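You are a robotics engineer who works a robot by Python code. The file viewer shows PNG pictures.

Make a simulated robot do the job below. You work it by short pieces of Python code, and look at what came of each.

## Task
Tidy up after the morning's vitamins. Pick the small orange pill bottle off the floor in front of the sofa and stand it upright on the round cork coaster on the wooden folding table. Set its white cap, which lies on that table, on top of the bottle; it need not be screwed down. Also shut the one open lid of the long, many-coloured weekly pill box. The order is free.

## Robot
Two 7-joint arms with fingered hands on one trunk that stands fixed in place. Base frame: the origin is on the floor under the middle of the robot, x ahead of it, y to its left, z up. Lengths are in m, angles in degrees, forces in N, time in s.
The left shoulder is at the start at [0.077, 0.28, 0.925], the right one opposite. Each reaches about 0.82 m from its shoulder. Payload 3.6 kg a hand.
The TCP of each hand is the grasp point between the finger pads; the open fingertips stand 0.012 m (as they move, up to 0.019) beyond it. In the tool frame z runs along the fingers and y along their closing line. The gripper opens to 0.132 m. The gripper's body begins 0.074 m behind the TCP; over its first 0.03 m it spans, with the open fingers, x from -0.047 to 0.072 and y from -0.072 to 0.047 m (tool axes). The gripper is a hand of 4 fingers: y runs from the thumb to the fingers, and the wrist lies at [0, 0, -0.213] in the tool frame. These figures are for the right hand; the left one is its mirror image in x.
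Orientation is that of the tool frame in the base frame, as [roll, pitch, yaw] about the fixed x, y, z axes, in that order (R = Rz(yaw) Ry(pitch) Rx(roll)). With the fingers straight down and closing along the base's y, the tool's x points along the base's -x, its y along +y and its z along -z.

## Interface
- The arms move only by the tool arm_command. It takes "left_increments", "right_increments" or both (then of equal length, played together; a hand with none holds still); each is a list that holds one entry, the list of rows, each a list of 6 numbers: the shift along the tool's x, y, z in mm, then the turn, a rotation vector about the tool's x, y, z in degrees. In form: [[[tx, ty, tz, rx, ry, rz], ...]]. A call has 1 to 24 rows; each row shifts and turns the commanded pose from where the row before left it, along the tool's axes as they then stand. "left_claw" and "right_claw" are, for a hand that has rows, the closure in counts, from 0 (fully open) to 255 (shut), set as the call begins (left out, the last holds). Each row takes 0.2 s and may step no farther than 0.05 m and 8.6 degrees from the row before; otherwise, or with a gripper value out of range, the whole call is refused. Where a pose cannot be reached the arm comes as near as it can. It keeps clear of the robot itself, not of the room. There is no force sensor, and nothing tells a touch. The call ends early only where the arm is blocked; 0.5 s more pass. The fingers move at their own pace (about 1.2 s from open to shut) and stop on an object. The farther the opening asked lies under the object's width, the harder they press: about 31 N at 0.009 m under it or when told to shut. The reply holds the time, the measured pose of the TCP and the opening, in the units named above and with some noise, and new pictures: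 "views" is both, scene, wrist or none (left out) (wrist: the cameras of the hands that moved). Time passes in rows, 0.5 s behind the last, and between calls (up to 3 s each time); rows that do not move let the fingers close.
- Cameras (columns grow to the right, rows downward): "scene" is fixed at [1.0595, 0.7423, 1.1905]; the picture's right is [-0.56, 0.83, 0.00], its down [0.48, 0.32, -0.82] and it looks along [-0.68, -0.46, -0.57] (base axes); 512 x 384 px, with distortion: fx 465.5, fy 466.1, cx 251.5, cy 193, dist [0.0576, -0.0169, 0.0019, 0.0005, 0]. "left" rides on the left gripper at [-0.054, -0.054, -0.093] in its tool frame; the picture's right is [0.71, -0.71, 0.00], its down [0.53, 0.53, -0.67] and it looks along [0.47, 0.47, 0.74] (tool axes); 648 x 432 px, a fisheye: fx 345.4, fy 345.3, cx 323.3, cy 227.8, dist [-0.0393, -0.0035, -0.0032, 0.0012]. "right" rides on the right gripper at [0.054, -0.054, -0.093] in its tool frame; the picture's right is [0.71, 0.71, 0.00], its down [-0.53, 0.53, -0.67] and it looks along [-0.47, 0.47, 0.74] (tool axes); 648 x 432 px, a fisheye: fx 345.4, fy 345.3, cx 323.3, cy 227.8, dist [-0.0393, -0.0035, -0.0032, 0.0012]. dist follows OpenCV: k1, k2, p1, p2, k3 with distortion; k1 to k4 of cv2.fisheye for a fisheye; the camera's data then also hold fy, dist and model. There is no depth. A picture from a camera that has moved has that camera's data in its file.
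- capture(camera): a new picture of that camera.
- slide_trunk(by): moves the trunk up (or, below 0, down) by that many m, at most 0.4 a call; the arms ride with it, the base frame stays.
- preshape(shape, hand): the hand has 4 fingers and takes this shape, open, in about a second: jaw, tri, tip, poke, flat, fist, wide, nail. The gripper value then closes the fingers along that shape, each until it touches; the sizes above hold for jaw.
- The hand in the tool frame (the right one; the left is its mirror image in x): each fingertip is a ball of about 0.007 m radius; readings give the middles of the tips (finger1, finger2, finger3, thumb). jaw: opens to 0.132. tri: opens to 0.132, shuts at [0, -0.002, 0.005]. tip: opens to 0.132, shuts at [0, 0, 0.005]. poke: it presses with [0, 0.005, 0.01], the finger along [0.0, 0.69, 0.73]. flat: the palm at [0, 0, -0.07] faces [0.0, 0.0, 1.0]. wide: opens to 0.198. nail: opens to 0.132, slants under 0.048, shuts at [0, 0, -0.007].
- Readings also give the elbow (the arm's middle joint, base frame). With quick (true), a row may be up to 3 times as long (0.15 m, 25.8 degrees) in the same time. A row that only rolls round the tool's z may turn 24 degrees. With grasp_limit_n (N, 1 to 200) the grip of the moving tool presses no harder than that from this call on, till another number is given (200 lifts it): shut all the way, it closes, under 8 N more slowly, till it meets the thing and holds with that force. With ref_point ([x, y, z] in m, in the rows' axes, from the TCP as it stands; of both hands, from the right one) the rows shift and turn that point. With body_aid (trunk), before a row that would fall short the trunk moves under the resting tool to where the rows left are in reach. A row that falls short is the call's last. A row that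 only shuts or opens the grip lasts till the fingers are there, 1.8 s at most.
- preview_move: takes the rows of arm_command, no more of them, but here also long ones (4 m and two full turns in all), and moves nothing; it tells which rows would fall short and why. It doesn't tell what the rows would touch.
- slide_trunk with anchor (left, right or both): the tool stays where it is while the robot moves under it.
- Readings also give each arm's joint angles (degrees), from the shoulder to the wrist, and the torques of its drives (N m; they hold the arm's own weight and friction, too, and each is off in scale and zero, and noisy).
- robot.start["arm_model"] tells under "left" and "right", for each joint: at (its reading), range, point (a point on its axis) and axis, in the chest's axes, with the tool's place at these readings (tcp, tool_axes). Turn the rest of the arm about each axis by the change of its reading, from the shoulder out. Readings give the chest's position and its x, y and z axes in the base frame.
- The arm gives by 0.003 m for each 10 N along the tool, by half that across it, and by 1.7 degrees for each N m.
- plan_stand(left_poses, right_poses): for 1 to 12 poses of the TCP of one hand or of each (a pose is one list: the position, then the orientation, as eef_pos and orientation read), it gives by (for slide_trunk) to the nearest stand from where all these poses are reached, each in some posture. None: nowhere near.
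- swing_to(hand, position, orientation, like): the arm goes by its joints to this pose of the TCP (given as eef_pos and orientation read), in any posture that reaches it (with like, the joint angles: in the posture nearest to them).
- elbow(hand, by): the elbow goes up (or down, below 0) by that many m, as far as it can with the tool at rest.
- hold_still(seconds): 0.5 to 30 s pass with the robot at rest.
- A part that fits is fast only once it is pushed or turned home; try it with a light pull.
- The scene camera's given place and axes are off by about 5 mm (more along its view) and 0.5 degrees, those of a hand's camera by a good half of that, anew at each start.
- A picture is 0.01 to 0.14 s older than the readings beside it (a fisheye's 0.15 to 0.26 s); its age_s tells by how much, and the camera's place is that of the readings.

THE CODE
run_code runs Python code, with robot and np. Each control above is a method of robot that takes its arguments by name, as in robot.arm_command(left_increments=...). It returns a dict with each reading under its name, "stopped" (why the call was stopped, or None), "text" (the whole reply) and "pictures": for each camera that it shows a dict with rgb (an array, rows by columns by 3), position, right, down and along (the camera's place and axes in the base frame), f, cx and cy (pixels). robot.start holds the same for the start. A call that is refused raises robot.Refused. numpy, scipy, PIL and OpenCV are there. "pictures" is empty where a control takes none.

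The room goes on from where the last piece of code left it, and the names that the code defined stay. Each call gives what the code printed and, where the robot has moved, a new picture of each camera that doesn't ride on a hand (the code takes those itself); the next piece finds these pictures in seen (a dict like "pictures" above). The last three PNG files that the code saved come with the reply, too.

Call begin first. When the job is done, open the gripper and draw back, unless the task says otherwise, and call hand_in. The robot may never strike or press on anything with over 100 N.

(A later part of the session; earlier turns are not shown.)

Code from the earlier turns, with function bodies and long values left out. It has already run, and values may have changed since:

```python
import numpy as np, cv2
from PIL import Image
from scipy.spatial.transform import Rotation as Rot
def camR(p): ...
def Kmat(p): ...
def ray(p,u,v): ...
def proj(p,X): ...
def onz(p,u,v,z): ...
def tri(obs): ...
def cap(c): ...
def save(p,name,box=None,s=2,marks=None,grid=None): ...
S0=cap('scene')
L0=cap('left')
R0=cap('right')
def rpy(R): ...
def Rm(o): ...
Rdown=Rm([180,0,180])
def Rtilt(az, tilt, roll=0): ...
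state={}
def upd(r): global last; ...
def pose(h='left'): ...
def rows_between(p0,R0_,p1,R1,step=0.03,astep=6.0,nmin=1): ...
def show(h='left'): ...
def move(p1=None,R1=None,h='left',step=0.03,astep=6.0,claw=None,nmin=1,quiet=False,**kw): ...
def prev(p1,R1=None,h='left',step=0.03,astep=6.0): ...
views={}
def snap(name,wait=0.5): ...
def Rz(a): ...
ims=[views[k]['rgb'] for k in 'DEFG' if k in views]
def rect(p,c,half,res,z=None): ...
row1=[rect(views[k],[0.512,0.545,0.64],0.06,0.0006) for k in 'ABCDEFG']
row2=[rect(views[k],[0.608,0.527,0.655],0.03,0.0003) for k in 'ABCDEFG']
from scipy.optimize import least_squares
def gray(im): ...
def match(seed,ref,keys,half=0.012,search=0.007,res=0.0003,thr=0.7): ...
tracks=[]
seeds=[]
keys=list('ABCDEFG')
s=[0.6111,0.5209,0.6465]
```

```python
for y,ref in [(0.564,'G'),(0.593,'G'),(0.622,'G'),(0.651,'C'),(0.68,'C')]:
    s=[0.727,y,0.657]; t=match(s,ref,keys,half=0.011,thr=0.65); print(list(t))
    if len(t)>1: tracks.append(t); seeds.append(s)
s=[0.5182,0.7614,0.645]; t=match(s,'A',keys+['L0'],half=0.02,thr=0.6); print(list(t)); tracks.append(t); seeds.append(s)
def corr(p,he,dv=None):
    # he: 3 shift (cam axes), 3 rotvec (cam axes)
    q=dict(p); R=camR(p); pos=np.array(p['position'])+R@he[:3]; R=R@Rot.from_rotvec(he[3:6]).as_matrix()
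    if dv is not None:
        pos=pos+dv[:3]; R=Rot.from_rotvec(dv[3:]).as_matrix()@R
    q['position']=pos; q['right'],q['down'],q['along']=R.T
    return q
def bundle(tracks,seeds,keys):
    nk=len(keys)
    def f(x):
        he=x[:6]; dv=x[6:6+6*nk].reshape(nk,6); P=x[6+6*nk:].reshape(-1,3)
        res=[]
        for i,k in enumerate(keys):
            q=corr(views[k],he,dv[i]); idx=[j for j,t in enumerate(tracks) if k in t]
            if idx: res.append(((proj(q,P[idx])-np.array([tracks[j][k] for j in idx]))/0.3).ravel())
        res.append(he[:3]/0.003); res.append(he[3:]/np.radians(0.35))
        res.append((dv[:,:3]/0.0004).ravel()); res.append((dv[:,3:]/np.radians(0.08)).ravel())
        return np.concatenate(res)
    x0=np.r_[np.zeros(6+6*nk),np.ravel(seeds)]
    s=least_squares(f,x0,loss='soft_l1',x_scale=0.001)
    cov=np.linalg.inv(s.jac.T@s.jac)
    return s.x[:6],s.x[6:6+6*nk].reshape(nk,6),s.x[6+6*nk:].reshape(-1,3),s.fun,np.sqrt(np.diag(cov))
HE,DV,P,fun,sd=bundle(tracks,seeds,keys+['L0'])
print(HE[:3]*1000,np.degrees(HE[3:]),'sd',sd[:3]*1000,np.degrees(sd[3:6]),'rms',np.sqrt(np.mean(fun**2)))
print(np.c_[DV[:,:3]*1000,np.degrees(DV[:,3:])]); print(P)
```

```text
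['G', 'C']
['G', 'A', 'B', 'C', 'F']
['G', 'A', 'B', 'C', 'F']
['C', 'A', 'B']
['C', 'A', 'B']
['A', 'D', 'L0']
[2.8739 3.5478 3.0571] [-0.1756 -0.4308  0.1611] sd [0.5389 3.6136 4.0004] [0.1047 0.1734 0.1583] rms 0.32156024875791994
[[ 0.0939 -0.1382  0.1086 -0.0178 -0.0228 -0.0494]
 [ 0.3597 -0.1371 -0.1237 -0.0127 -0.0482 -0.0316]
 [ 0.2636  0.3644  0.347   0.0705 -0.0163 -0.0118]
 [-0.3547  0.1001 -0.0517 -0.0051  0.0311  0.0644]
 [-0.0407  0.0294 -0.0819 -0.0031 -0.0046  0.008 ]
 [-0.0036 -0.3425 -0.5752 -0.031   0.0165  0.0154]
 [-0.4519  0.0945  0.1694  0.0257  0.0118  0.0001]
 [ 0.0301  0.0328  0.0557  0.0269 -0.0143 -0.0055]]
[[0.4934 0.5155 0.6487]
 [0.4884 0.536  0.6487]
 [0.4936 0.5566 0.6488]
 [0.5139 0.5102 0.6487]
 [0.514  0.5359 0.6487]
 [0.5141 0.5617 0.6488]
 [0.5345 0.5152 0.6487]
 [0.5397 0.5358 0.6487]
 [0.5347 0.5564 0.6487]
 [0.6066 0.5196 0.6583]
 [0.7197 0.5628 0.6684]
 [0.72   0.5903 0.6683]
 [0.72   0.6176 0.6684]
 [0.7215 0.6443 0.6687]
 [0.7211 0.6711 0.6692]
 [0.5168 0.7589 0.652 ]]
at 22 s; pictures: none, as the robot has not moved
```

```python
for nm,R,pp in [('H',Rtilt(30,30,-135),[0.53,0.53,0.75]),('I',Rtilt(90,30,0),[0.54,0.50,0.75]),('J',Rtilt(0,35,0),[0.56,0.52,0.76]),('K',Rtilt(-60,20,-45),[0.55,0.56,0.74])]:
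    r=prev(pp,R)
    if 'every row is in reach' in r:
        move(pp,R)
        snap(nm)
ims=[views[k]['rgb'] for k in 'HIJK' if k in views]
while len(ims)<4: ims.append(np.zeros_like(ims[0]))
Image.fromarray(np.vstack([np.hstack(ims[:2]),np.hstack(ims[2:])])).save('a.png')
```

```text
every row is in reach
left fingertips at the last pose, as now bent (base frame): [[0.484, 0.585, 0.735], [0.49, 0.485, 0.709], [0.582, 0.479, 0.754], [0.577, 0.579, 0.78]]
t 25.7 left [0.5297, 0.5308, 0.7494] [-150.7, -7.8, -47.2] w 0.1321 q [62.9, 97.6, -56.1, 105.9, -108.4, 64.8, 78.6] elb [0.1665, 0.5743, 0.9785] stopped None
every row is in reach
left fingertips at the last pose, as now bent (base frame): [[0.614, 0.502, 0.745], [0.541, 0.566, 0.782], [0.468, 0.502, 0.745], [0.541, 0.439, 0.708]]
t 31.5 left [0.5424, 0.4993, 0.7504] [149.8, -0.5, 180.0] w 0.1321 q [83.2, 74.7, -69.6, 87.8, -110.9, 102.2, -60.4] elb [0.282, 0.5187, 0.9518] stopped None
every row is in reach
left fingertips at the last pose, as now bent (base frame): [[0.622, 0.52, 0.799], [0.563, 0.594, 0.757], [0.503, 0.521, 0.715], [0.563, 0.448, 0.757]]
t 34.0 left [0.5607, 0.5203, 0.7613] [179.9, 34.9, 179.6] w 0.1321 q [62.6, 99.8, -58.2, 99.7, -92.5, 46.5, -67.1] elb [0.1567, 0.5778, 0.9842] stopped None
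every row is in reach
left fingertips at the last pose, as now bent (base frame): [[0.602, 0.609, 0.729], [0.501, 0.606, 0.71], [0.498, 0.508, 0.741], [0.6, 0.511, 0.759]]
t 36.8 left [0.5498, 0.5598, 0.7396] [-160.3, -5.1, -135.9] w 0.1321 q [71.5, 83.9, -61.1, 58.2, -64.5, 81.0, -55.4] elb [0.233, 0.5505, 0.9467] stopped None
at 37 s; pictures: scene, a.png
```

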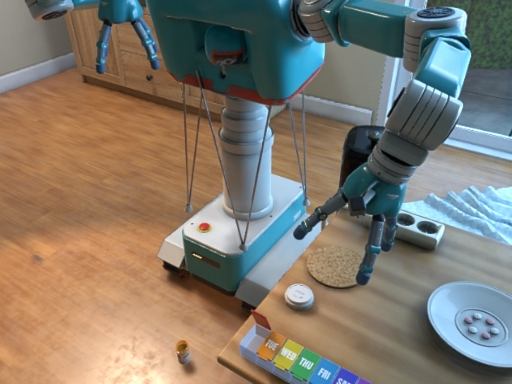

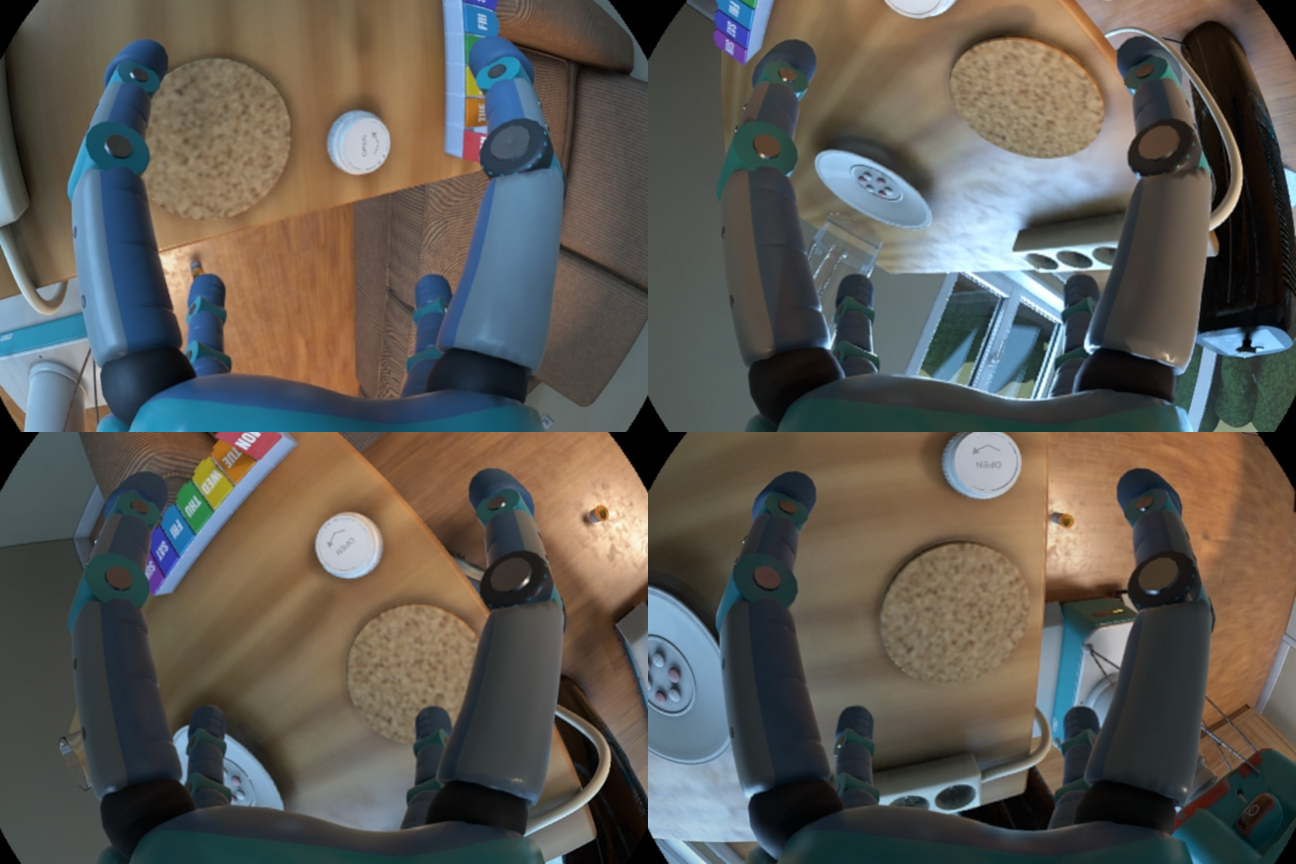

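```python
raw=dict(views)
def rematch(HE,P):
    global views
    views={k:corr(v,HE) for k,v in raw.items()}
    keys=list('ABCDEFGHIJK'); tr=[]
    for j,s in enumerate(P):
        ref=list(tracks[j])[0]
        tr.append(match(list(s),ref,keys+(['L0'] if j==len(P)-1 else []),half=0.011 if j<len(P)-1 else 0.02,search=0.004,thr=0.65))
    views=dict(raw)
    return tr
tracks2=rematch(HE,P)
print([len(t) for t in tracks2])
allk=list('ABCDEFGHIJK')+['L0']
HE,DV,P,fun,sd=bundle(tracks2,P,allk)
print(HE[:3]*1000,np.degrees(HE[3:]),'sd',sd[:3]*1000,np.degrees(sd[3:6]),'rms',np.sqrt(np.mean(fun**2)))
print(np.c_[DV[:,:3]*1000,np.degrees(DV[:,3:])]); print(P)
V={k:corr(raw[k],HE,DV[i]) for i,k in enumerate(allk)}
row1=[rect(V[k],[0.514,0.536,P[4,2]],0.06,0.0006) for k in 'ABDEFHI']
row2=[rect(V[k],P[9],0.03,0.0003) for k in 'BCDEFGH']
Image.fromarray(np.vstack([np.hstack(row1),np.hstack(row2)])).save('a.png')
p=V['B']; t,R=p['tcp']
tips=np.array([[-0.073,0,0.005],[0,0.073,0.005],[0.073,0,0.005],[0,-0.073,0.005]])
save(p,'b.png',marks=proj(p,t+tips@R.T))
```

```text
[8, 8, 8, 9, 9, 9, 11, 11, 11, 9, 3, 6, 8, 5, 5, 4]
[2.3557 2.3585 4.1735] [-0.1495 -0.3186  0.0891] sd [0.3855 0.544  0.7583] [0.0813 0.1172 0.1121] rms 0.3681029380487639
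[[-0.016  -0.2571  0.1375 -0.0325  0.01   -0.0322]
 [ 0.1147 -0.1622 -0.094  -0.0212 -0.0128 -0.0195]
 [ 0.1901  0.6551  0.3132  0.0727 -0.0055 -0.0039]
 [-0.5888  0.0905 -0.0056  0.0132  0.0418  0.0911]
 [-0.3124 -0.2755 -0.0277 -0.0372  0.0274  0.0305]
 [ 0.0256 -0.8679 -0.6582 -0.0645  0.027   0.0483]
 [-0.1677  0.0652  0.0824  0.0133  0.0076  0.0043]
 [-0.1411  0.0821 -0.1289  0.0228  0.0148 -0.0317]
 [-0.1245 -0.1428 -0.1324 -0.0331 -0.0381  0.0237]
 [ 0.352   0.1979  0.2782  0.065  -0.0549 -0.0366]
 [ 0.676   0.6355 -0.0117  0.0432 -0.0317  0.0069]
 [ 0.0854  0.0009  0.0412  0.0132 -0.0272 -0.0275]]
[[0.4929 0.515  0.6474]
 [0.4878 0.5355 0.6474]
 [0.493  0.5561 0.6475]
 [0.5134 0.5098 0.6474]
 [0.5135 0.5355 0.6474]
 [0.5135 0.5612 0.6475]
 [0.534  0.515  0.6474]
 [0.5391 0.5354 0.6474]
 [0.534  0.556  0.6474]
 [0.606  0.5196 0.6569]
 [0.7189 0.563  0.667 ]
 [0.7194 0.5906 0.6668]
 [0.7194 0.6178 0.6668]
 [0.722  0.6459 0.667 ]
 [0.7211 0.6726 0.6674]
 [0.5168 0.7578 0.6508]]
at 37 s; pictures: a.png, b.png
```

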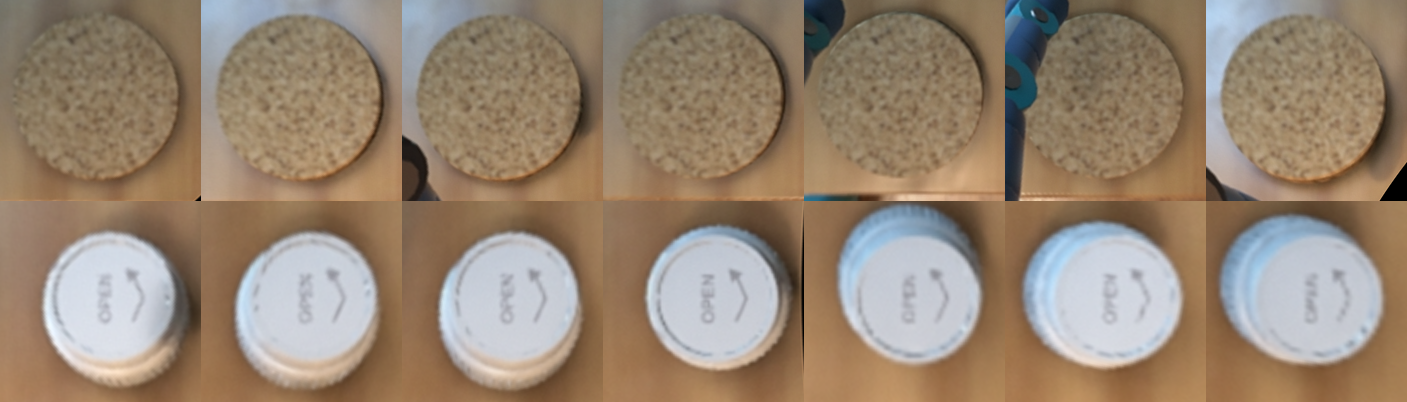

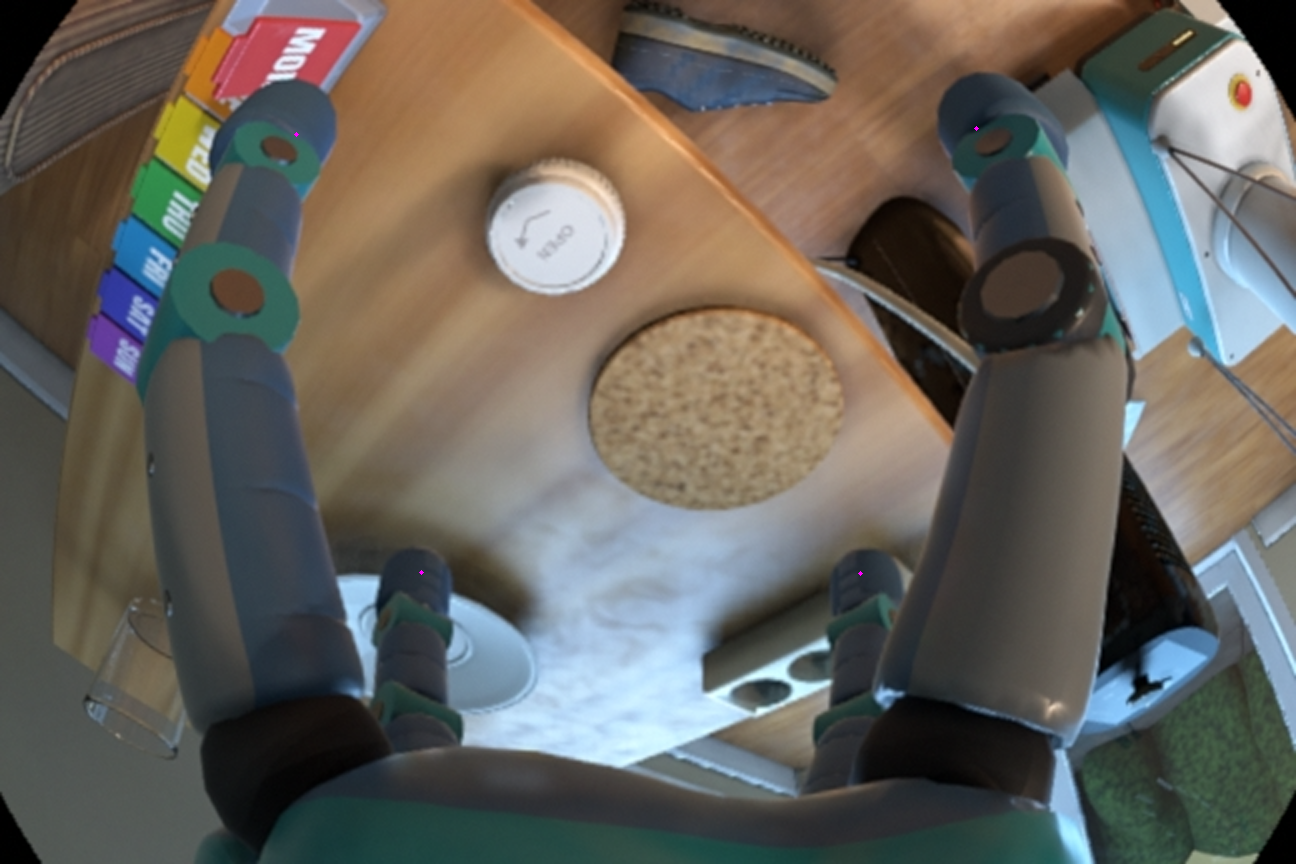

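```python
COAST=np.array([0.5122,0.5384,0.6474]); CAP=np.array([0.6096,0.5205,0.657])
def crop(p,uv,h=20,s=10):
    u,v=int(round(uv[0])),int(round(uv[1])); im=cv2.copyMakeBorder(p['rgb'],h,h,h,h,cv2.BORDER_CONSTANT)
    return cv2.resize(im[v:v+2*h+1,u:u+2*h+1],None,fx=s,fy=s,interpolation=cv2.INTER_CUBIC)
print('bottle mid',tri([(V['G'],141,23),(V['J'],598,82),(V['K'],414,88),(R0,331,37),(S0,183,351)]))
move([0.50,0.45,0.82],Rdown)
r=prev([0.42,-0.28,0.88],h='right')
move([0.42,-0.28,0.88],h='right')
r=prev([0.46,0.16,0.72],Rtilt(-26,10,0))
```

```text
bottle mid (array([0.4659, 0.0857, 0.027 ]), [0.0075, 0.0035, 0.0023, 0.0061, 0.0151])
t 39.6 left [0.4991, 0.4501, 0.8196] [179.8, 0.0, -179.7] w 0.1321 q [84.6, 86.7, -60.0, 91.2, -79.9, 98.2, -63.8] elb [0.2314, 0.5457, 0.9864] stopped None
every row is in reach
right fingertips at the last pose, as now bent (base frame): [[0.347, -0.282, 0.877], [0.419, -0.21, 0.877], [0.491, -0.282, 0.877], [0.419, -0.355, 0.877]]
t 42.7 right [0.4204, -0.2812, 0.883] [180.0, 0.1, 179.9] w 0.1315 q [99.0, 79.1, -57.2, 114.9, 112.3, -103.6, -27.4] elb [0.2666, -0.5157, 1.021] stopped None
every row is in reach
left fingertips at the last pose, as now bent (base frame): [[0.533, 0.16, 0.727], [0.462, 0.232, 0.709], [0.389, 0.159, 0.703], [0.461, 0.087, 0.72]]
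at 43 s; pictures: scene
```

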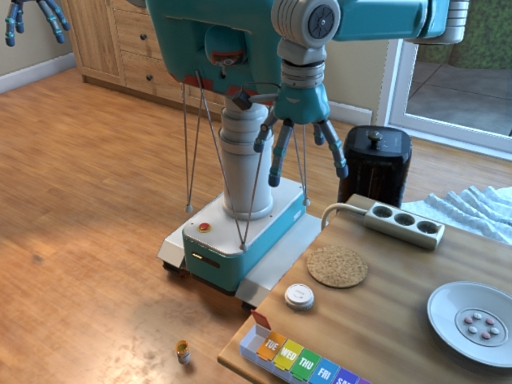

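```python
move([0.47,0.20,0.80],Rtilt(-26,10,0))
r=prev([0.46,0.09,0.55],Rtilt(-26,15,0))
if 'every row is in reach' in r:
    move([0.465,0.14,0.68],Rtilt(-26,15,0))
    move([0.46,0.09,0.55],Rtilt(-26,15,0))
print(state['chest position'],state['chest axes'],state['trunk travel left (down, up)'])
p=snap('M'); save(p,'a.png',grid=50)
```

```text
t 45.0 left [0.4697, 0.1995, 0.7999] [-175.8, 9.2, -179.7] w 0.1321 q [93.7, 66.4, -62.4, 116.7, -86.0, 89.1, -18.2] elb [0.3203, 0.4764, 0.9781] stopped None
every row is in reach
left fingertips at the last pose, as now bent (base frame): [[0.533, 0.09, 0.563], [0.463, 0.161, 0.537], [0.391, 0.088, 0.528], [0.461, 0.016, 0.554]]
t 46.3 left [0.4656, 0.1383, 0.6784] [-173.3, 13.4, -179.0] w 0.1321 q [82.0, 54.0, -71.2, 118.8, -109.6, 78.5, -6.3] elb [0.3448, 0.4447, 0.9084] stopped None
t 47.8 left [0.4612, 0.0914, 0.5505] [-172.9, 13.5, -179.4] w 0.1321 q [73.0, 39.9, -80.6, 106.6, -126.3, 70.4, -2.9] elb [0.3536, 0.3918, 0.8272] stopped None
[0.0408, -0.0002, 0.9234] [[0.9821, 0.0, -0.1882], [0.0, 1.0, 0.0], [0.1882, 0.0, 0.9821]] [-0.2, 0.476]
at 48 s; pictures: scene, a.png
```

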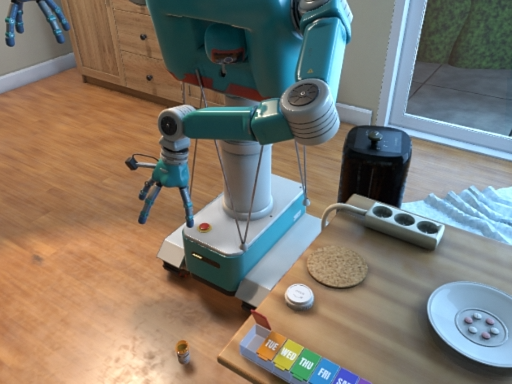

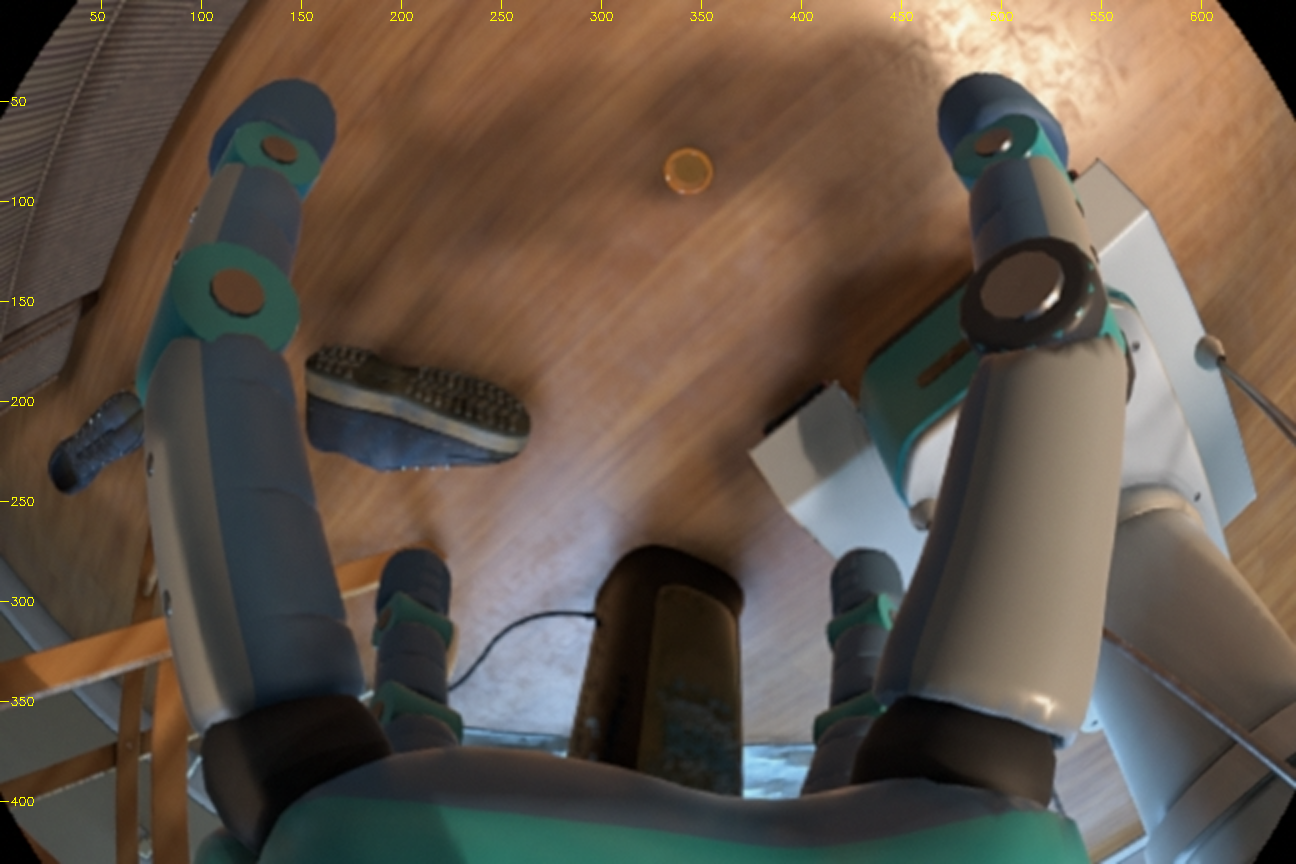

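```python
r=prev([0.45,0.07,0.38],Rtilt(-26,18,0))
if 'every row is in reach' in r:
    move([0.455,0.08,0.46],Rtilt(-26,17,0))
    move([0.45,0.07,0.38],Rtilt(-26,18,0))
print(state['chest position'],state['chest axes'],state['trunk travel left (down, up)'])
```

```text
every row is in reach
left fingertips at the last pose, as now bent (base frame): [[0.521, 0.071, 0.397], [0.453, 0.142, 0.367], [0.381, 0.069, 0.356], [0.45, -0.002, 0.386]]
t 50.2 left [0.4541, 0.0798, 0.4606] [-172.7, 15.4, -178.9] w 0.1321 q [65.3, 32.4, -85.2, 95.3, -137.6, 63.1, -1.8] elb [0.334, 0.3665, 0.7718] stopped None
t 51.3 left [0.4502, 0.0691, 0.3808] [-172.0, 16.1, -179.0] w 0.1321 q [59.0, 24.5, -87.9, 79.9, -144.0, 53.5, -3.5] elb [0.3103, 0.335, 0.7251] stopped None
[0.0409, -0.0002, 0.9234] [[0.9821, 0.0, -0.1883], [0.0, 1.0, 0.0], [0.1883, 0.0, 0.9821]] [-0.2, 0.476]
at 51 s; pictures: scene
```

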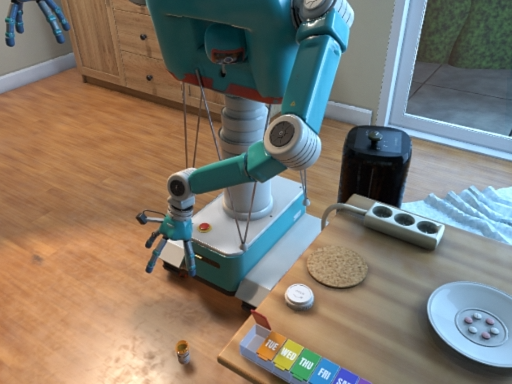

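```python
def trunk(by,**kw):
    r=upd(robot.slide_trunk(by=by,**kw)); show('left'); show('right')
    print(state['chest position'],state['chest axes'],state['trunk travel left (down, up)']); return r
r=trunk(-0.07)
```

```text
t 52.7 left [0.4513, 0.07, 0.3107] [-172.0, 15.9, -178.9] w 0.1321 q [56.2, 26.3, -78.4, 84.6, -149.7, 59.9, -8.0] elb [0.3015, 0.3519, 0.6324] stopped None
t 52.7 right [0.4192, -0.2802, 0.8128] [179.8, 0.1, 180.0] w 0.1315 q [88.1, 74.6, -34.9, 118.4, 109.8, -114.2, -20.4] elb [0.3026, -0.5152, 0.8974] stopped None
[0.0586, 0.0006, 0.852] [[0.9611, 0.0, -0.2763], [0.0, 1.0, -0.0001], [0.2763, 0.0001, 0.9611]] [-0.13, 0.546]
at 53 s; pictures: scene
```

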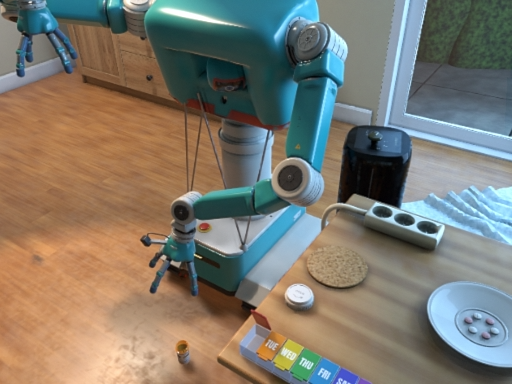

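```python
for nm,obs in dict(cable_apex=[(V['L0'],260,52),(V['A'],464,125),(V['E'],402,280),(V['D'],600,140)],tablecorner=[(V['L0'],257,107),(V['A'],473,183),(V['E'],373,330)]).items():
    print(nm,tri(obs))
for uv in [(305,200),(380,247),(436,185),(362,150),(400,150),(325,160)]: print(onz(V['L0'],*uv,0.66))
r=prev([0.45,0.06,0.23],Rtilt(-26,18,0))
if 'every row is in reach' in r: move([0.45,0.06,0.23],Rtilt(-26,18,0))
```

```text
cable_apex (array([0.3376, 0.4407, 0.6046]), [0.0134, 0.0064, 0.0046, 0.0178])
tablecorner (array([0.2958, 0.4722, 0.6402]), [0.0024, 0.0023, 0.0008])
[0.1735 0.5185 0.66  ]
[0.0383 0.5044 0.66  ]
[0.0734 0.3817 0.66  ]
[0.1772 0.4182 0.66  ]
[0.1464 0.3854 0.66  ]
[0.1975 0.4584 0.66  ]
every row is in reach
left fingertips at the last pose, as now bent (base frame): [[0.521, 0.061, 0.246], [0.453, 0.132, 0.215], [0.381, 0.058, 0.205], [0.45, -0.013, 0.236]]
t 53.8 left [0.4511, 0.0605, 0.231] [-171.6, 16.1, -179.0] w 0.1321 q [52.8, 15.9, -80.7, 61.6, -151.8, 45.9, -11.7] elb [0.282, 0.3023, 0.6064] stopped None
at 54 s; pictures: scene
```

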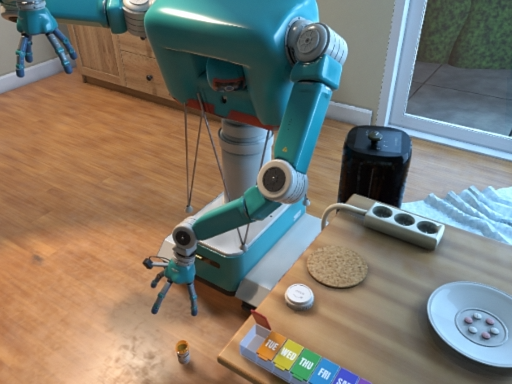

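```python
def snap(name,wait=0.5):
    if wait: upd(robot.hold_still(seconds=wait))
    p=cap('left'); p['tcp']=pose('left'); raw[name]=p; V[name]=corr(p,HE)
    return V[name]
raw['M']=views['M'] if 'M' in views else None
V['M']=corr(raw['M'],HE)
r=trunk(-0.05)
p=snap('N'); save(p,'a.png',grid=50)
```

```text
t 55.0 left [0.4508, 0.0603, 0.1809] [-171.9, 16.3, -179.0] w 0.1321 q [53.7, 17.5, -77.4, 65.1, -155.9, 48.7, -11.5] elb [0.286, 0.3067, 0.5437] stopped None
t 55.0 right [0.4195, -0.2818, 0.7633] [179.8, 0.1, 180.0] w 0.1315 q [90.1, 76.3, -31.6, 121.4, 111.6, -114.9, -17.9] elb [0.3142, -0.5167, 0.8433] stopped None
[0.0726, -0.0005, 0.8035] [[0.9388, 0.0, -0.3445], [0.0, 1.0, 0.0], [0.3445, 0.0, 0.9388]] [-0.08, 0.596]
at 55 s; pictures: scene, a.png
```

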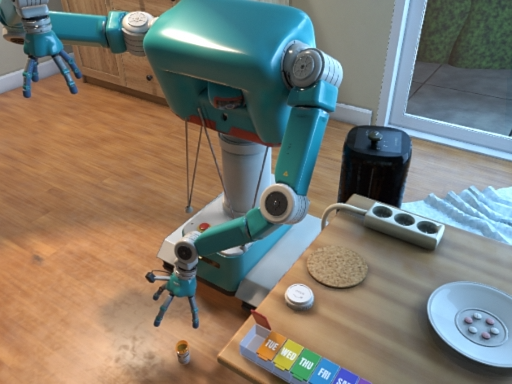

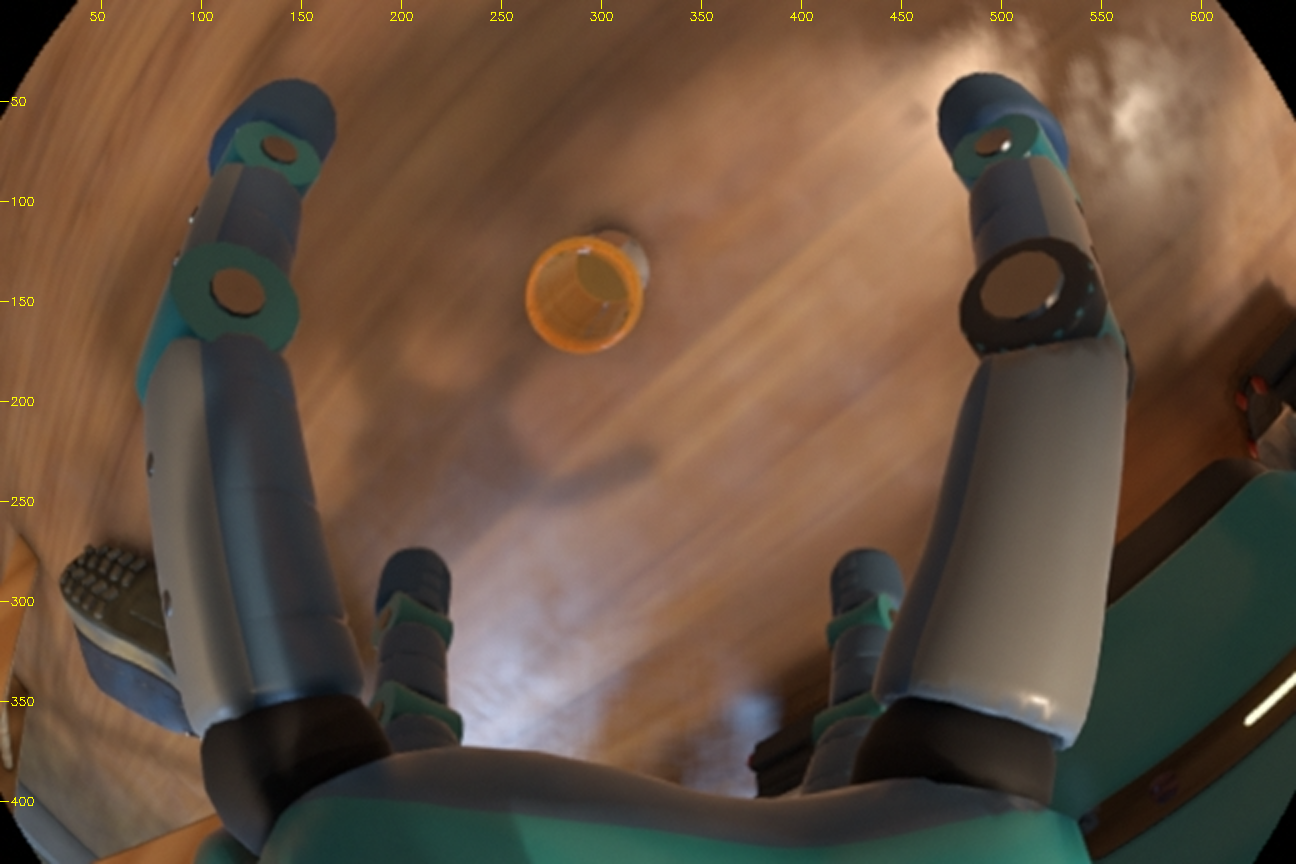

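```python
for nm,roll,pp in [('O',-90,[0.455,0.075,0.15]),('P',-150,[0.445,0.085,0.15])]:
    r=prev(pp,Rtilt(-26,18,roll))
    if 'every row is in reach' in r:
        move(pp,Rtilt(-26,18,roll)); snap(nm)
ims=[crop(V[k],proj(V[k],[0.466,0.086,0.04])[0],60,4) for k in 'NOP' if k in V]
print([proj(V[k],[0.466,0.086,0.04])[0] for k in 'NOP' if k in V])
Image.fromarray(np.hstack(ims)).save('a.png')
```

```text
every row is in reach
left fingertips at the last pose, as now bent (base frame): [[0.456, 0.145, 0.136], [0.384, 0.071, 0.126], [0.453, 0.001, 0.156], [0.525, 0.075, 0.166]]
t 59.1 left [0.4541, 0.0726, 0.151] [-163.7, -8.1, -91.2] w 0.1321 q [46.2, 12.7, -63.3, 56.0, -160.7, 45.0, 64.3] elb [0.2541, 0.294, 0.5167] stopped None
every row is in reach
left fingertips at the last pose, as now bent (base frame): [[0.385, 0.12, 0.122], [0.409, 0.022, 0.143], [0.505, 0.05, 0.167], [0.481, 0.149, 0.146]]
t 62.1 left [0.4447, 0.0874, 0.1498] [-178.7, -18.2, -30.0] w 0.1321 q [42.5, 14.0, -59.9, 59.4, -163.9, 46.0, 122.9] elb [0.2344, 0.3039, 0.5146] stopped None
[array([301.1866, 143.5644]), array([267.4964,  87.6992]), array([310.3377,  66.8968])]
at 63 s; pictures: scene, a.png
```

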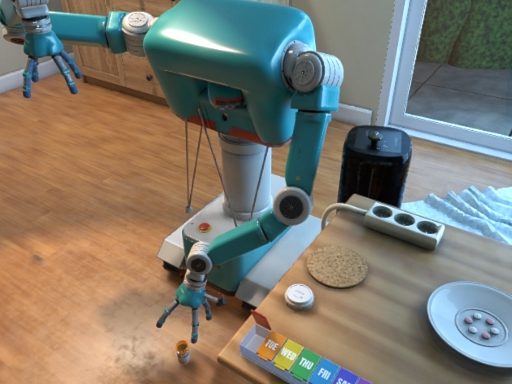

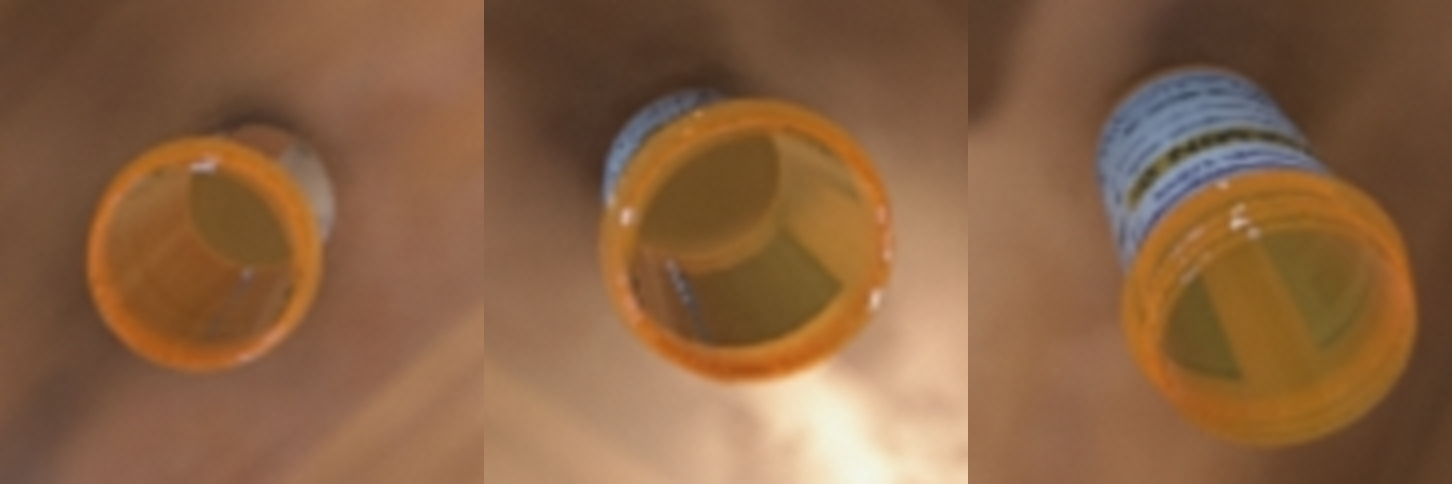

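```python
def circ(c,r,n=120,R=np.eye(3)):
    a=np.linspace(0,2*np.pi,n,endpoint=False); return np.array(c)+np.c_[r*np.cos(a),r*np.sin(a),0*a]@R.T
def c2p(uv,x,y,h=60,s=4,i=0): return (round(uv[0])-h+(x-i*(2*h+1)*s+0.5)/s-0.5, round(uv[1])-h+(y+0.5)/s-0.5)
cen={k:proj(V[k],[0.466,0.086,0.04])[0] for k in 'NOP'}
top={'N':[(88,260),(110,328),(160,364),(200,372),(105,195)],'O':[(894,250),(870,325),(810,370),(745,382),(875,180)],'P':[(1417,315),(1395,385),(1340,430),(1270,446),(1200,428)]}
near={'N':[(200,137),(280,163),(322,250)],'O':[(600,245),(640,155),(750,99)],'P':[(1123,305),(1165,215),(1285,170)]}
base={'N':[(260,124),(310,148),(334,200)],'O':[(604,180),(630,120),(690,90)],'P':[(1097,155),(1125,92),(1195,66),(1255,88)]}
def obs(d): return [(k,c2p(cen[k],x,y,i='NOP'.index(k))) for k in d for x,y in d[k]]
def f(x):
    cx,cy,h,r,h2,r2,rb=x; res=[]
    for d,z,rr in[(top,h,r),(near,h2,r2),(base,0.001,rb)]:
        for k,uv in obs(d):
            Pz=onz(V[k],*uv,z); res.append(np.hypot(Pz[0]-cx,Pz[1]-cy)-rr)
    return np.array(res)*1000
s=least_squares(f,[0.466,0.086,0.06,0.018,0.05,0.019,0.016],x_scale=0.001); print(s.x,s.fun)
cx,cy,h,r,h2,r2,rb=s.x
ims=[]
for k in 'NOP':
    im=crop(V[k],cen[k],60,4)
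    for z,rr,col in[(h,r,(0,255,0)),(h2,r2,(0,0,255)),(0.001,rb,(255,0,255))]:
        for u,v in proj(V[k],circ([cx,cy,z],rr,60)):
            cv2.circle(im,(int((u-round(cen[k][0])+60.5)*4),int((v-round(cen[k][1])+60.5)*4)),1,col,-1)
    ims.append(im)
Image.fromarray(np.hstack(ims)).save('a.png')
```

```text
[0.4696 0.0877 0.0724 0.017  0.0626 0.021  0.016 ] [-0.4337 -0.3295 -0.0101  0.6187  1.1147 -0.782  -0.5652 -0.568  -0.0369
 -0.0871  0.0424  0.1796  0.2482  0.1773  0.4316 -0.3238  0.5129  0.1057
  0.4476 -0.0279 -0.2772 -0.4974  0.2994 -0.2393  0.2092  0.0193  0.6207
  1.461   1.1794  0.5348 -0.5297 -1.1367 -1.4189 -0.9391]
at 63 s; pictures: a.png
```

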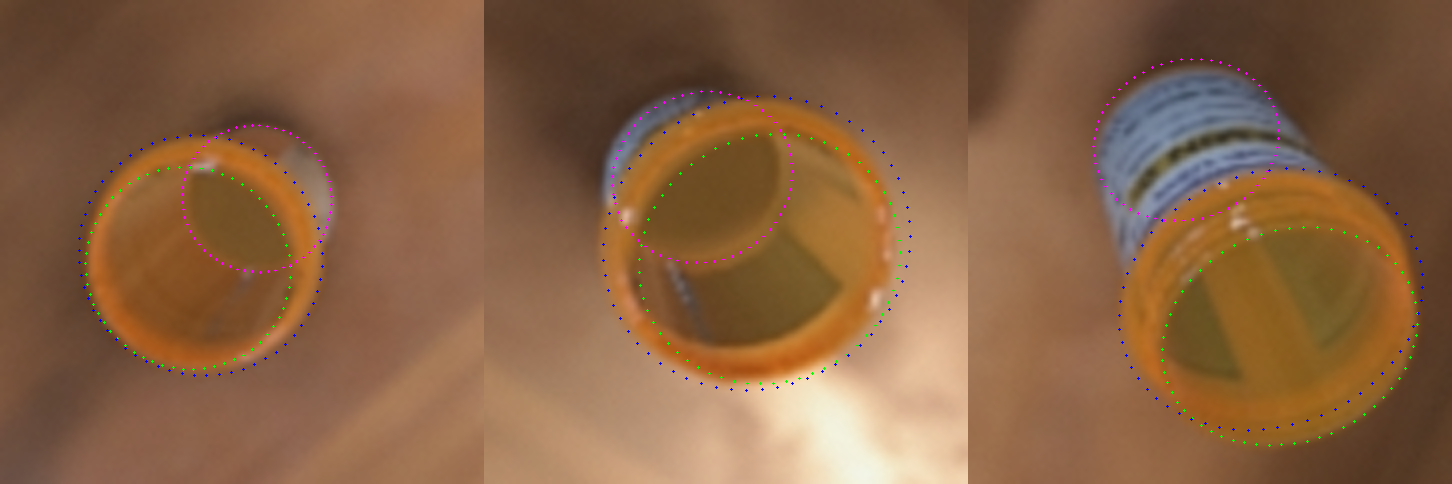

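```python
BOT=np.array([0.4692,0.0878,0.0])
Rg=Rtilt(-26,15,-109)
move([0.467,0.089,0.185],Rg)
r=trunk(-0.04)
r=trunk(-0.04)
for tilt in [10,12,15]:
    print(tilt); prev([0.468,0.0884,0.046],Rtilt(-26,tilt,-109),step=0.01)
p=snap('Q'); save(p,'a.png',grid=50)
```

```text
t 64.3 left [0.4665, 0.0889, 0.1845] [-169.0, -10.0, -71.7] w 0.1321 q [53.2, 19.8, -72.1, 64.9, -150.5, 51.2, 88.7] elb [0.2861, 0.3187, 0.5446] stopped None
t 65.4 left [0.4673, 0.0885, 0.1462] [-169.4, -10.5, -71.9] w 0.1321 q [46.8, 17.2, -55.3, 68.4, -160.2, 57.1, 78.2] elb [0.2586, 0.3156, 0.4775] stopped None
t 65.4 right [0.4192, -0.2821, 0.7239] [-179.8, 0.1, -180.0] w 0.1315 q [93.6, 78.2, -29.9, 124.0, 113.7, -115.4, -15.4] elb [0.3256, -0.5202, 0.8058] stopped None
[0.0859, 0.0001, 0.7626] [[0.9132, 0.0, -0.4075], [0.0, 1.0, 0.0001], [0.4075, -0.0001, 0.9132]] [-0.04, 0.636]
t 66.6 left [0.467, 0.0879, 0.1055] [-169.4, -10.6, -71.9] w 0.1321 q [46.7, 17.4, -50.6, 71.9, -163.8, 59.2, 76.1] elb [0.2536, 0.3198, 0.4239] stopped None
t 66.6 right [0.419, -0.2816, 0.6832] [179.9, -0.2, -180.0] w 0.1315 q [97.1, 80.6, -28.2, 126.2, 116.2, -115.1, -13.6] elb [0.3336, -0.5239, 0.7614] stopped None
[0.1001, -0.0011, 0.7231] [[0.8812, 0.0, -0.4727], [0.0, 1.0, 0.0001], [0.4727, -0.0001, 0.8812]] [0.0, 0.676]
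10
every row is in reach
left fingertips at the last pose, as now bent (base frame): [[0.445, 0.157, 0.032], [0.4, 0.064, 0.031], [0.492, 0.02, 0.049], [0.537, 0.112, 0.049]]
12
every row is in reach
left fingertips at the last pose, as now bent (base frame): [[0.446, 0.157, 0.03], [0.401, 0.064, 0.029], [0.491, 0.02, 0.05], [0.536, 0.113, 0.051]]
15
every row is in reach
left fingertips at the last pose, as now bent (base frame): [[0.447, 0.156, 0.027], [0.401, 0.064, 0.027], [0.491, 0.02, 0.053], [0.536, 0.113, 0.054]]
at 67 s; pictures: scene, a.png
```

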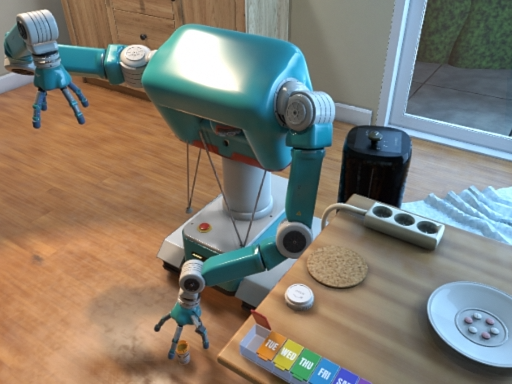

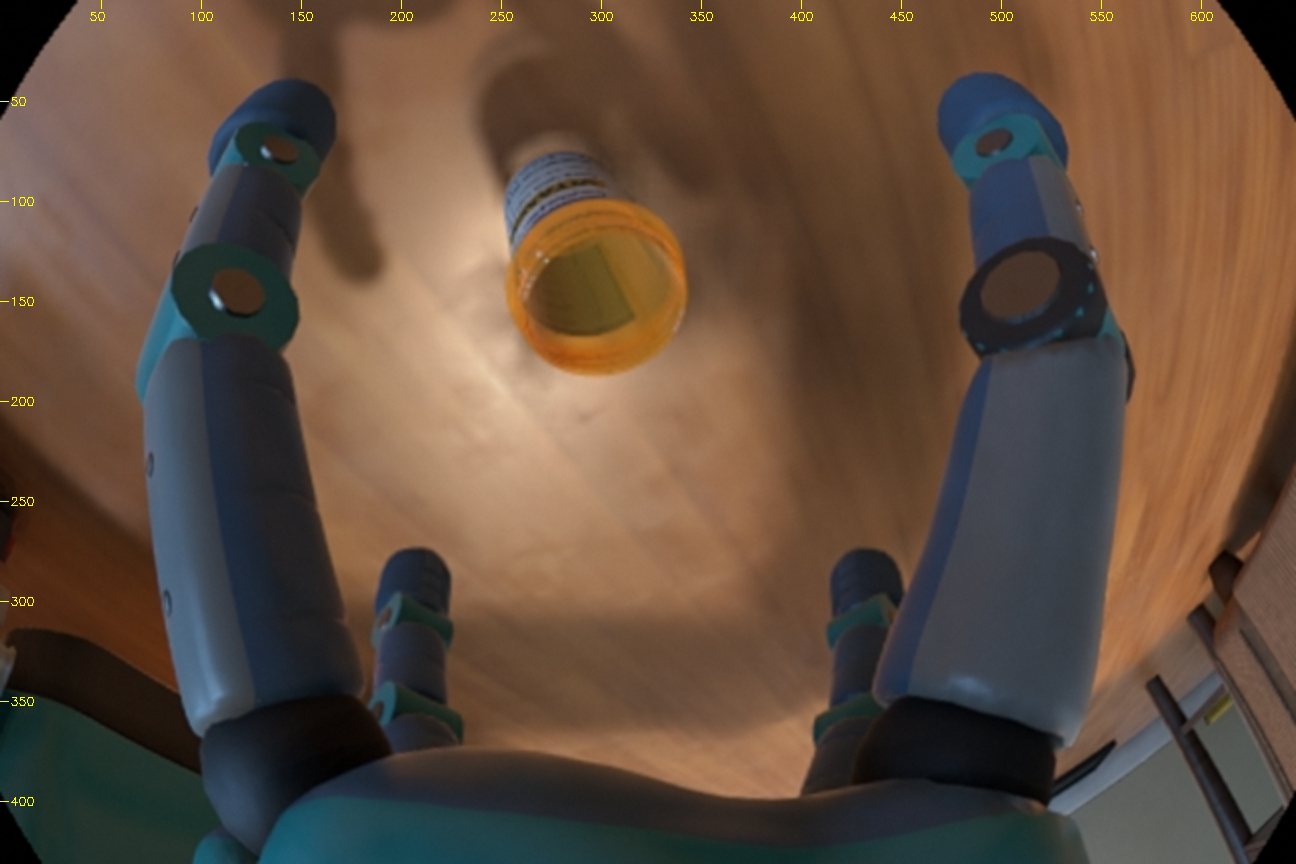

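```python
for tilt in [0,3,6]:
    print(tilt); prev([0.469,0.088,0.046],Rtilt(-26,tilt,-109),step=0.01)
def overlay(p,circs,cen,h=80,s=4):
    im=crop(p,cen,h,s)
    cols=[(0,255,0),(0,0,255),(255,0,255),(0,255,255),(255,255,0)]
    for i,C in enumerate(circs):
        for u,v in proj(p,C):
            cv2.circle(im,(int((u-round(cen[0])+h+.5)*s),int((v-round(cen[1])+h+.5)*s)),1,cols[i%5],-1)
    return im
def botc(c): return [circ(c+[0,0,0.070],0.0175,60),circ(c+[0,0,0.060],0.020,60),circ(c+[0,0,0.001],0.016,60)]
Image.fromarray(overlay(V['Q'],botc(BOT),proj(V['Q'],BOT+[0,0,0.05])[0],80,5)).save('a.png')
```

```text
0
every row is in reach
left fingertips at the last pose, as now bent (base frame): [[0.445, 0.157, 0.041], [0.4, 0.064, 0.04], [0.493, 0.019, 0.04], [0.538, 0.112, 0.041]]
3
every row is in reach
left fingertips at the last pose, as now bent (base frame): [[0.446, 0.157, 0.038], [0.4, 0.064, 0.038], [0.493, 0.019, 0.043], [0.538, 0.112, 0.043]]
6
every row is in reach
left fingertips at the last pose, as now bent (base frame): [[0.446, 0.157, 0.035], [0.401, 0.064, 0.035], [0.493, 0.019, 0.046], [0.538, 0.112, 0.046]]
at 67 s; pictures: scene, a.png
```

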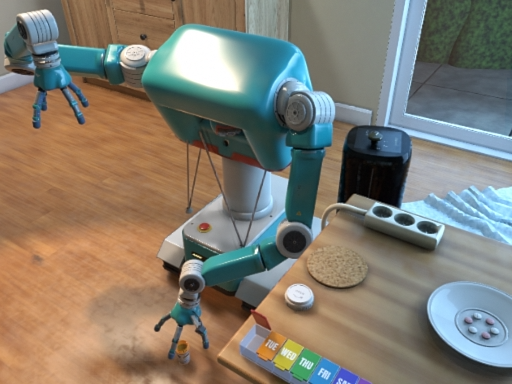

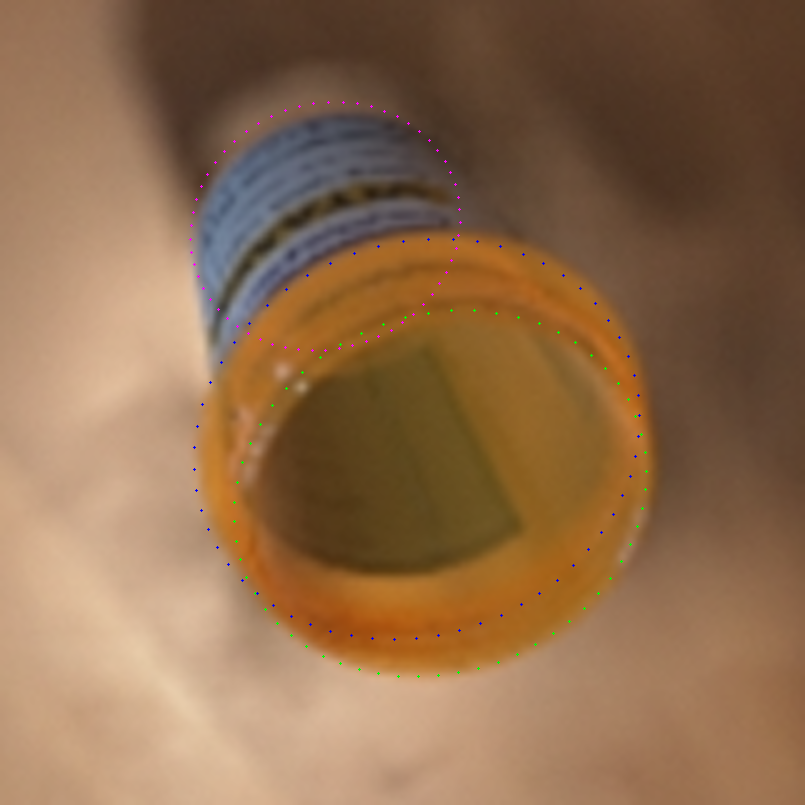

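```python
Rg=Rtilt(-26,0,-109)
move([0.469,0.088,0.09],Rg,step=0.015,astep=4)
move([0.469,0.088,0.044],Rg,step=0.012)
def grip(claw,n=2,h='left',**kw):
    r=upd(robot.arm_command(**{h+'_increments':[[[0]*6]*n],h+'_claw':int(claw)},**kw)); show(h); print(state[h+'_fingertips']); return r
grip(140)
p=snap('R'); save(p,'a.png',grid=50,marks=np.vstack([proj(p,C) for C in botc(BOT)]))
```

```text
t 68.3 left [0.4686, 0.0888, 0.0901] [-179.9, 0.1, -71.0] w 0.1321 q [58.8, 12.9, -57.4, 54.2, -146.2, 64.6, 72.1] elb [0.3032, 0.2764, 0.4526] stopped None
t 69.5 left [0.47, 0.0881, 0.0438] [-180.0, 0.1, -71.0] w 0.1321 q [62.6, 2.8, -56.7, 27.9, -142.7, 50.7, 62.9] elb [0.3066, 0.2179, 0.4589] stopped None
t 71.5 left [0.47, 0.0885, 0.0437] [-179.9, 0.2, -71.0] w 0.0579 q [62.6, 2.8, -56.8, 28.0, -142.8, 50.8, 63.0] elb [0.3086, 0.2188, 0.4564] stopped None
[[-0.0362, -0.0008, 0.0055], [0.0, 0.0365, 0.0051], [0.0362, -0.0004, 0.0056], [-0.0004, -0.0361, 0.0052]]
at 72 s; pictures: scene, a.png
```

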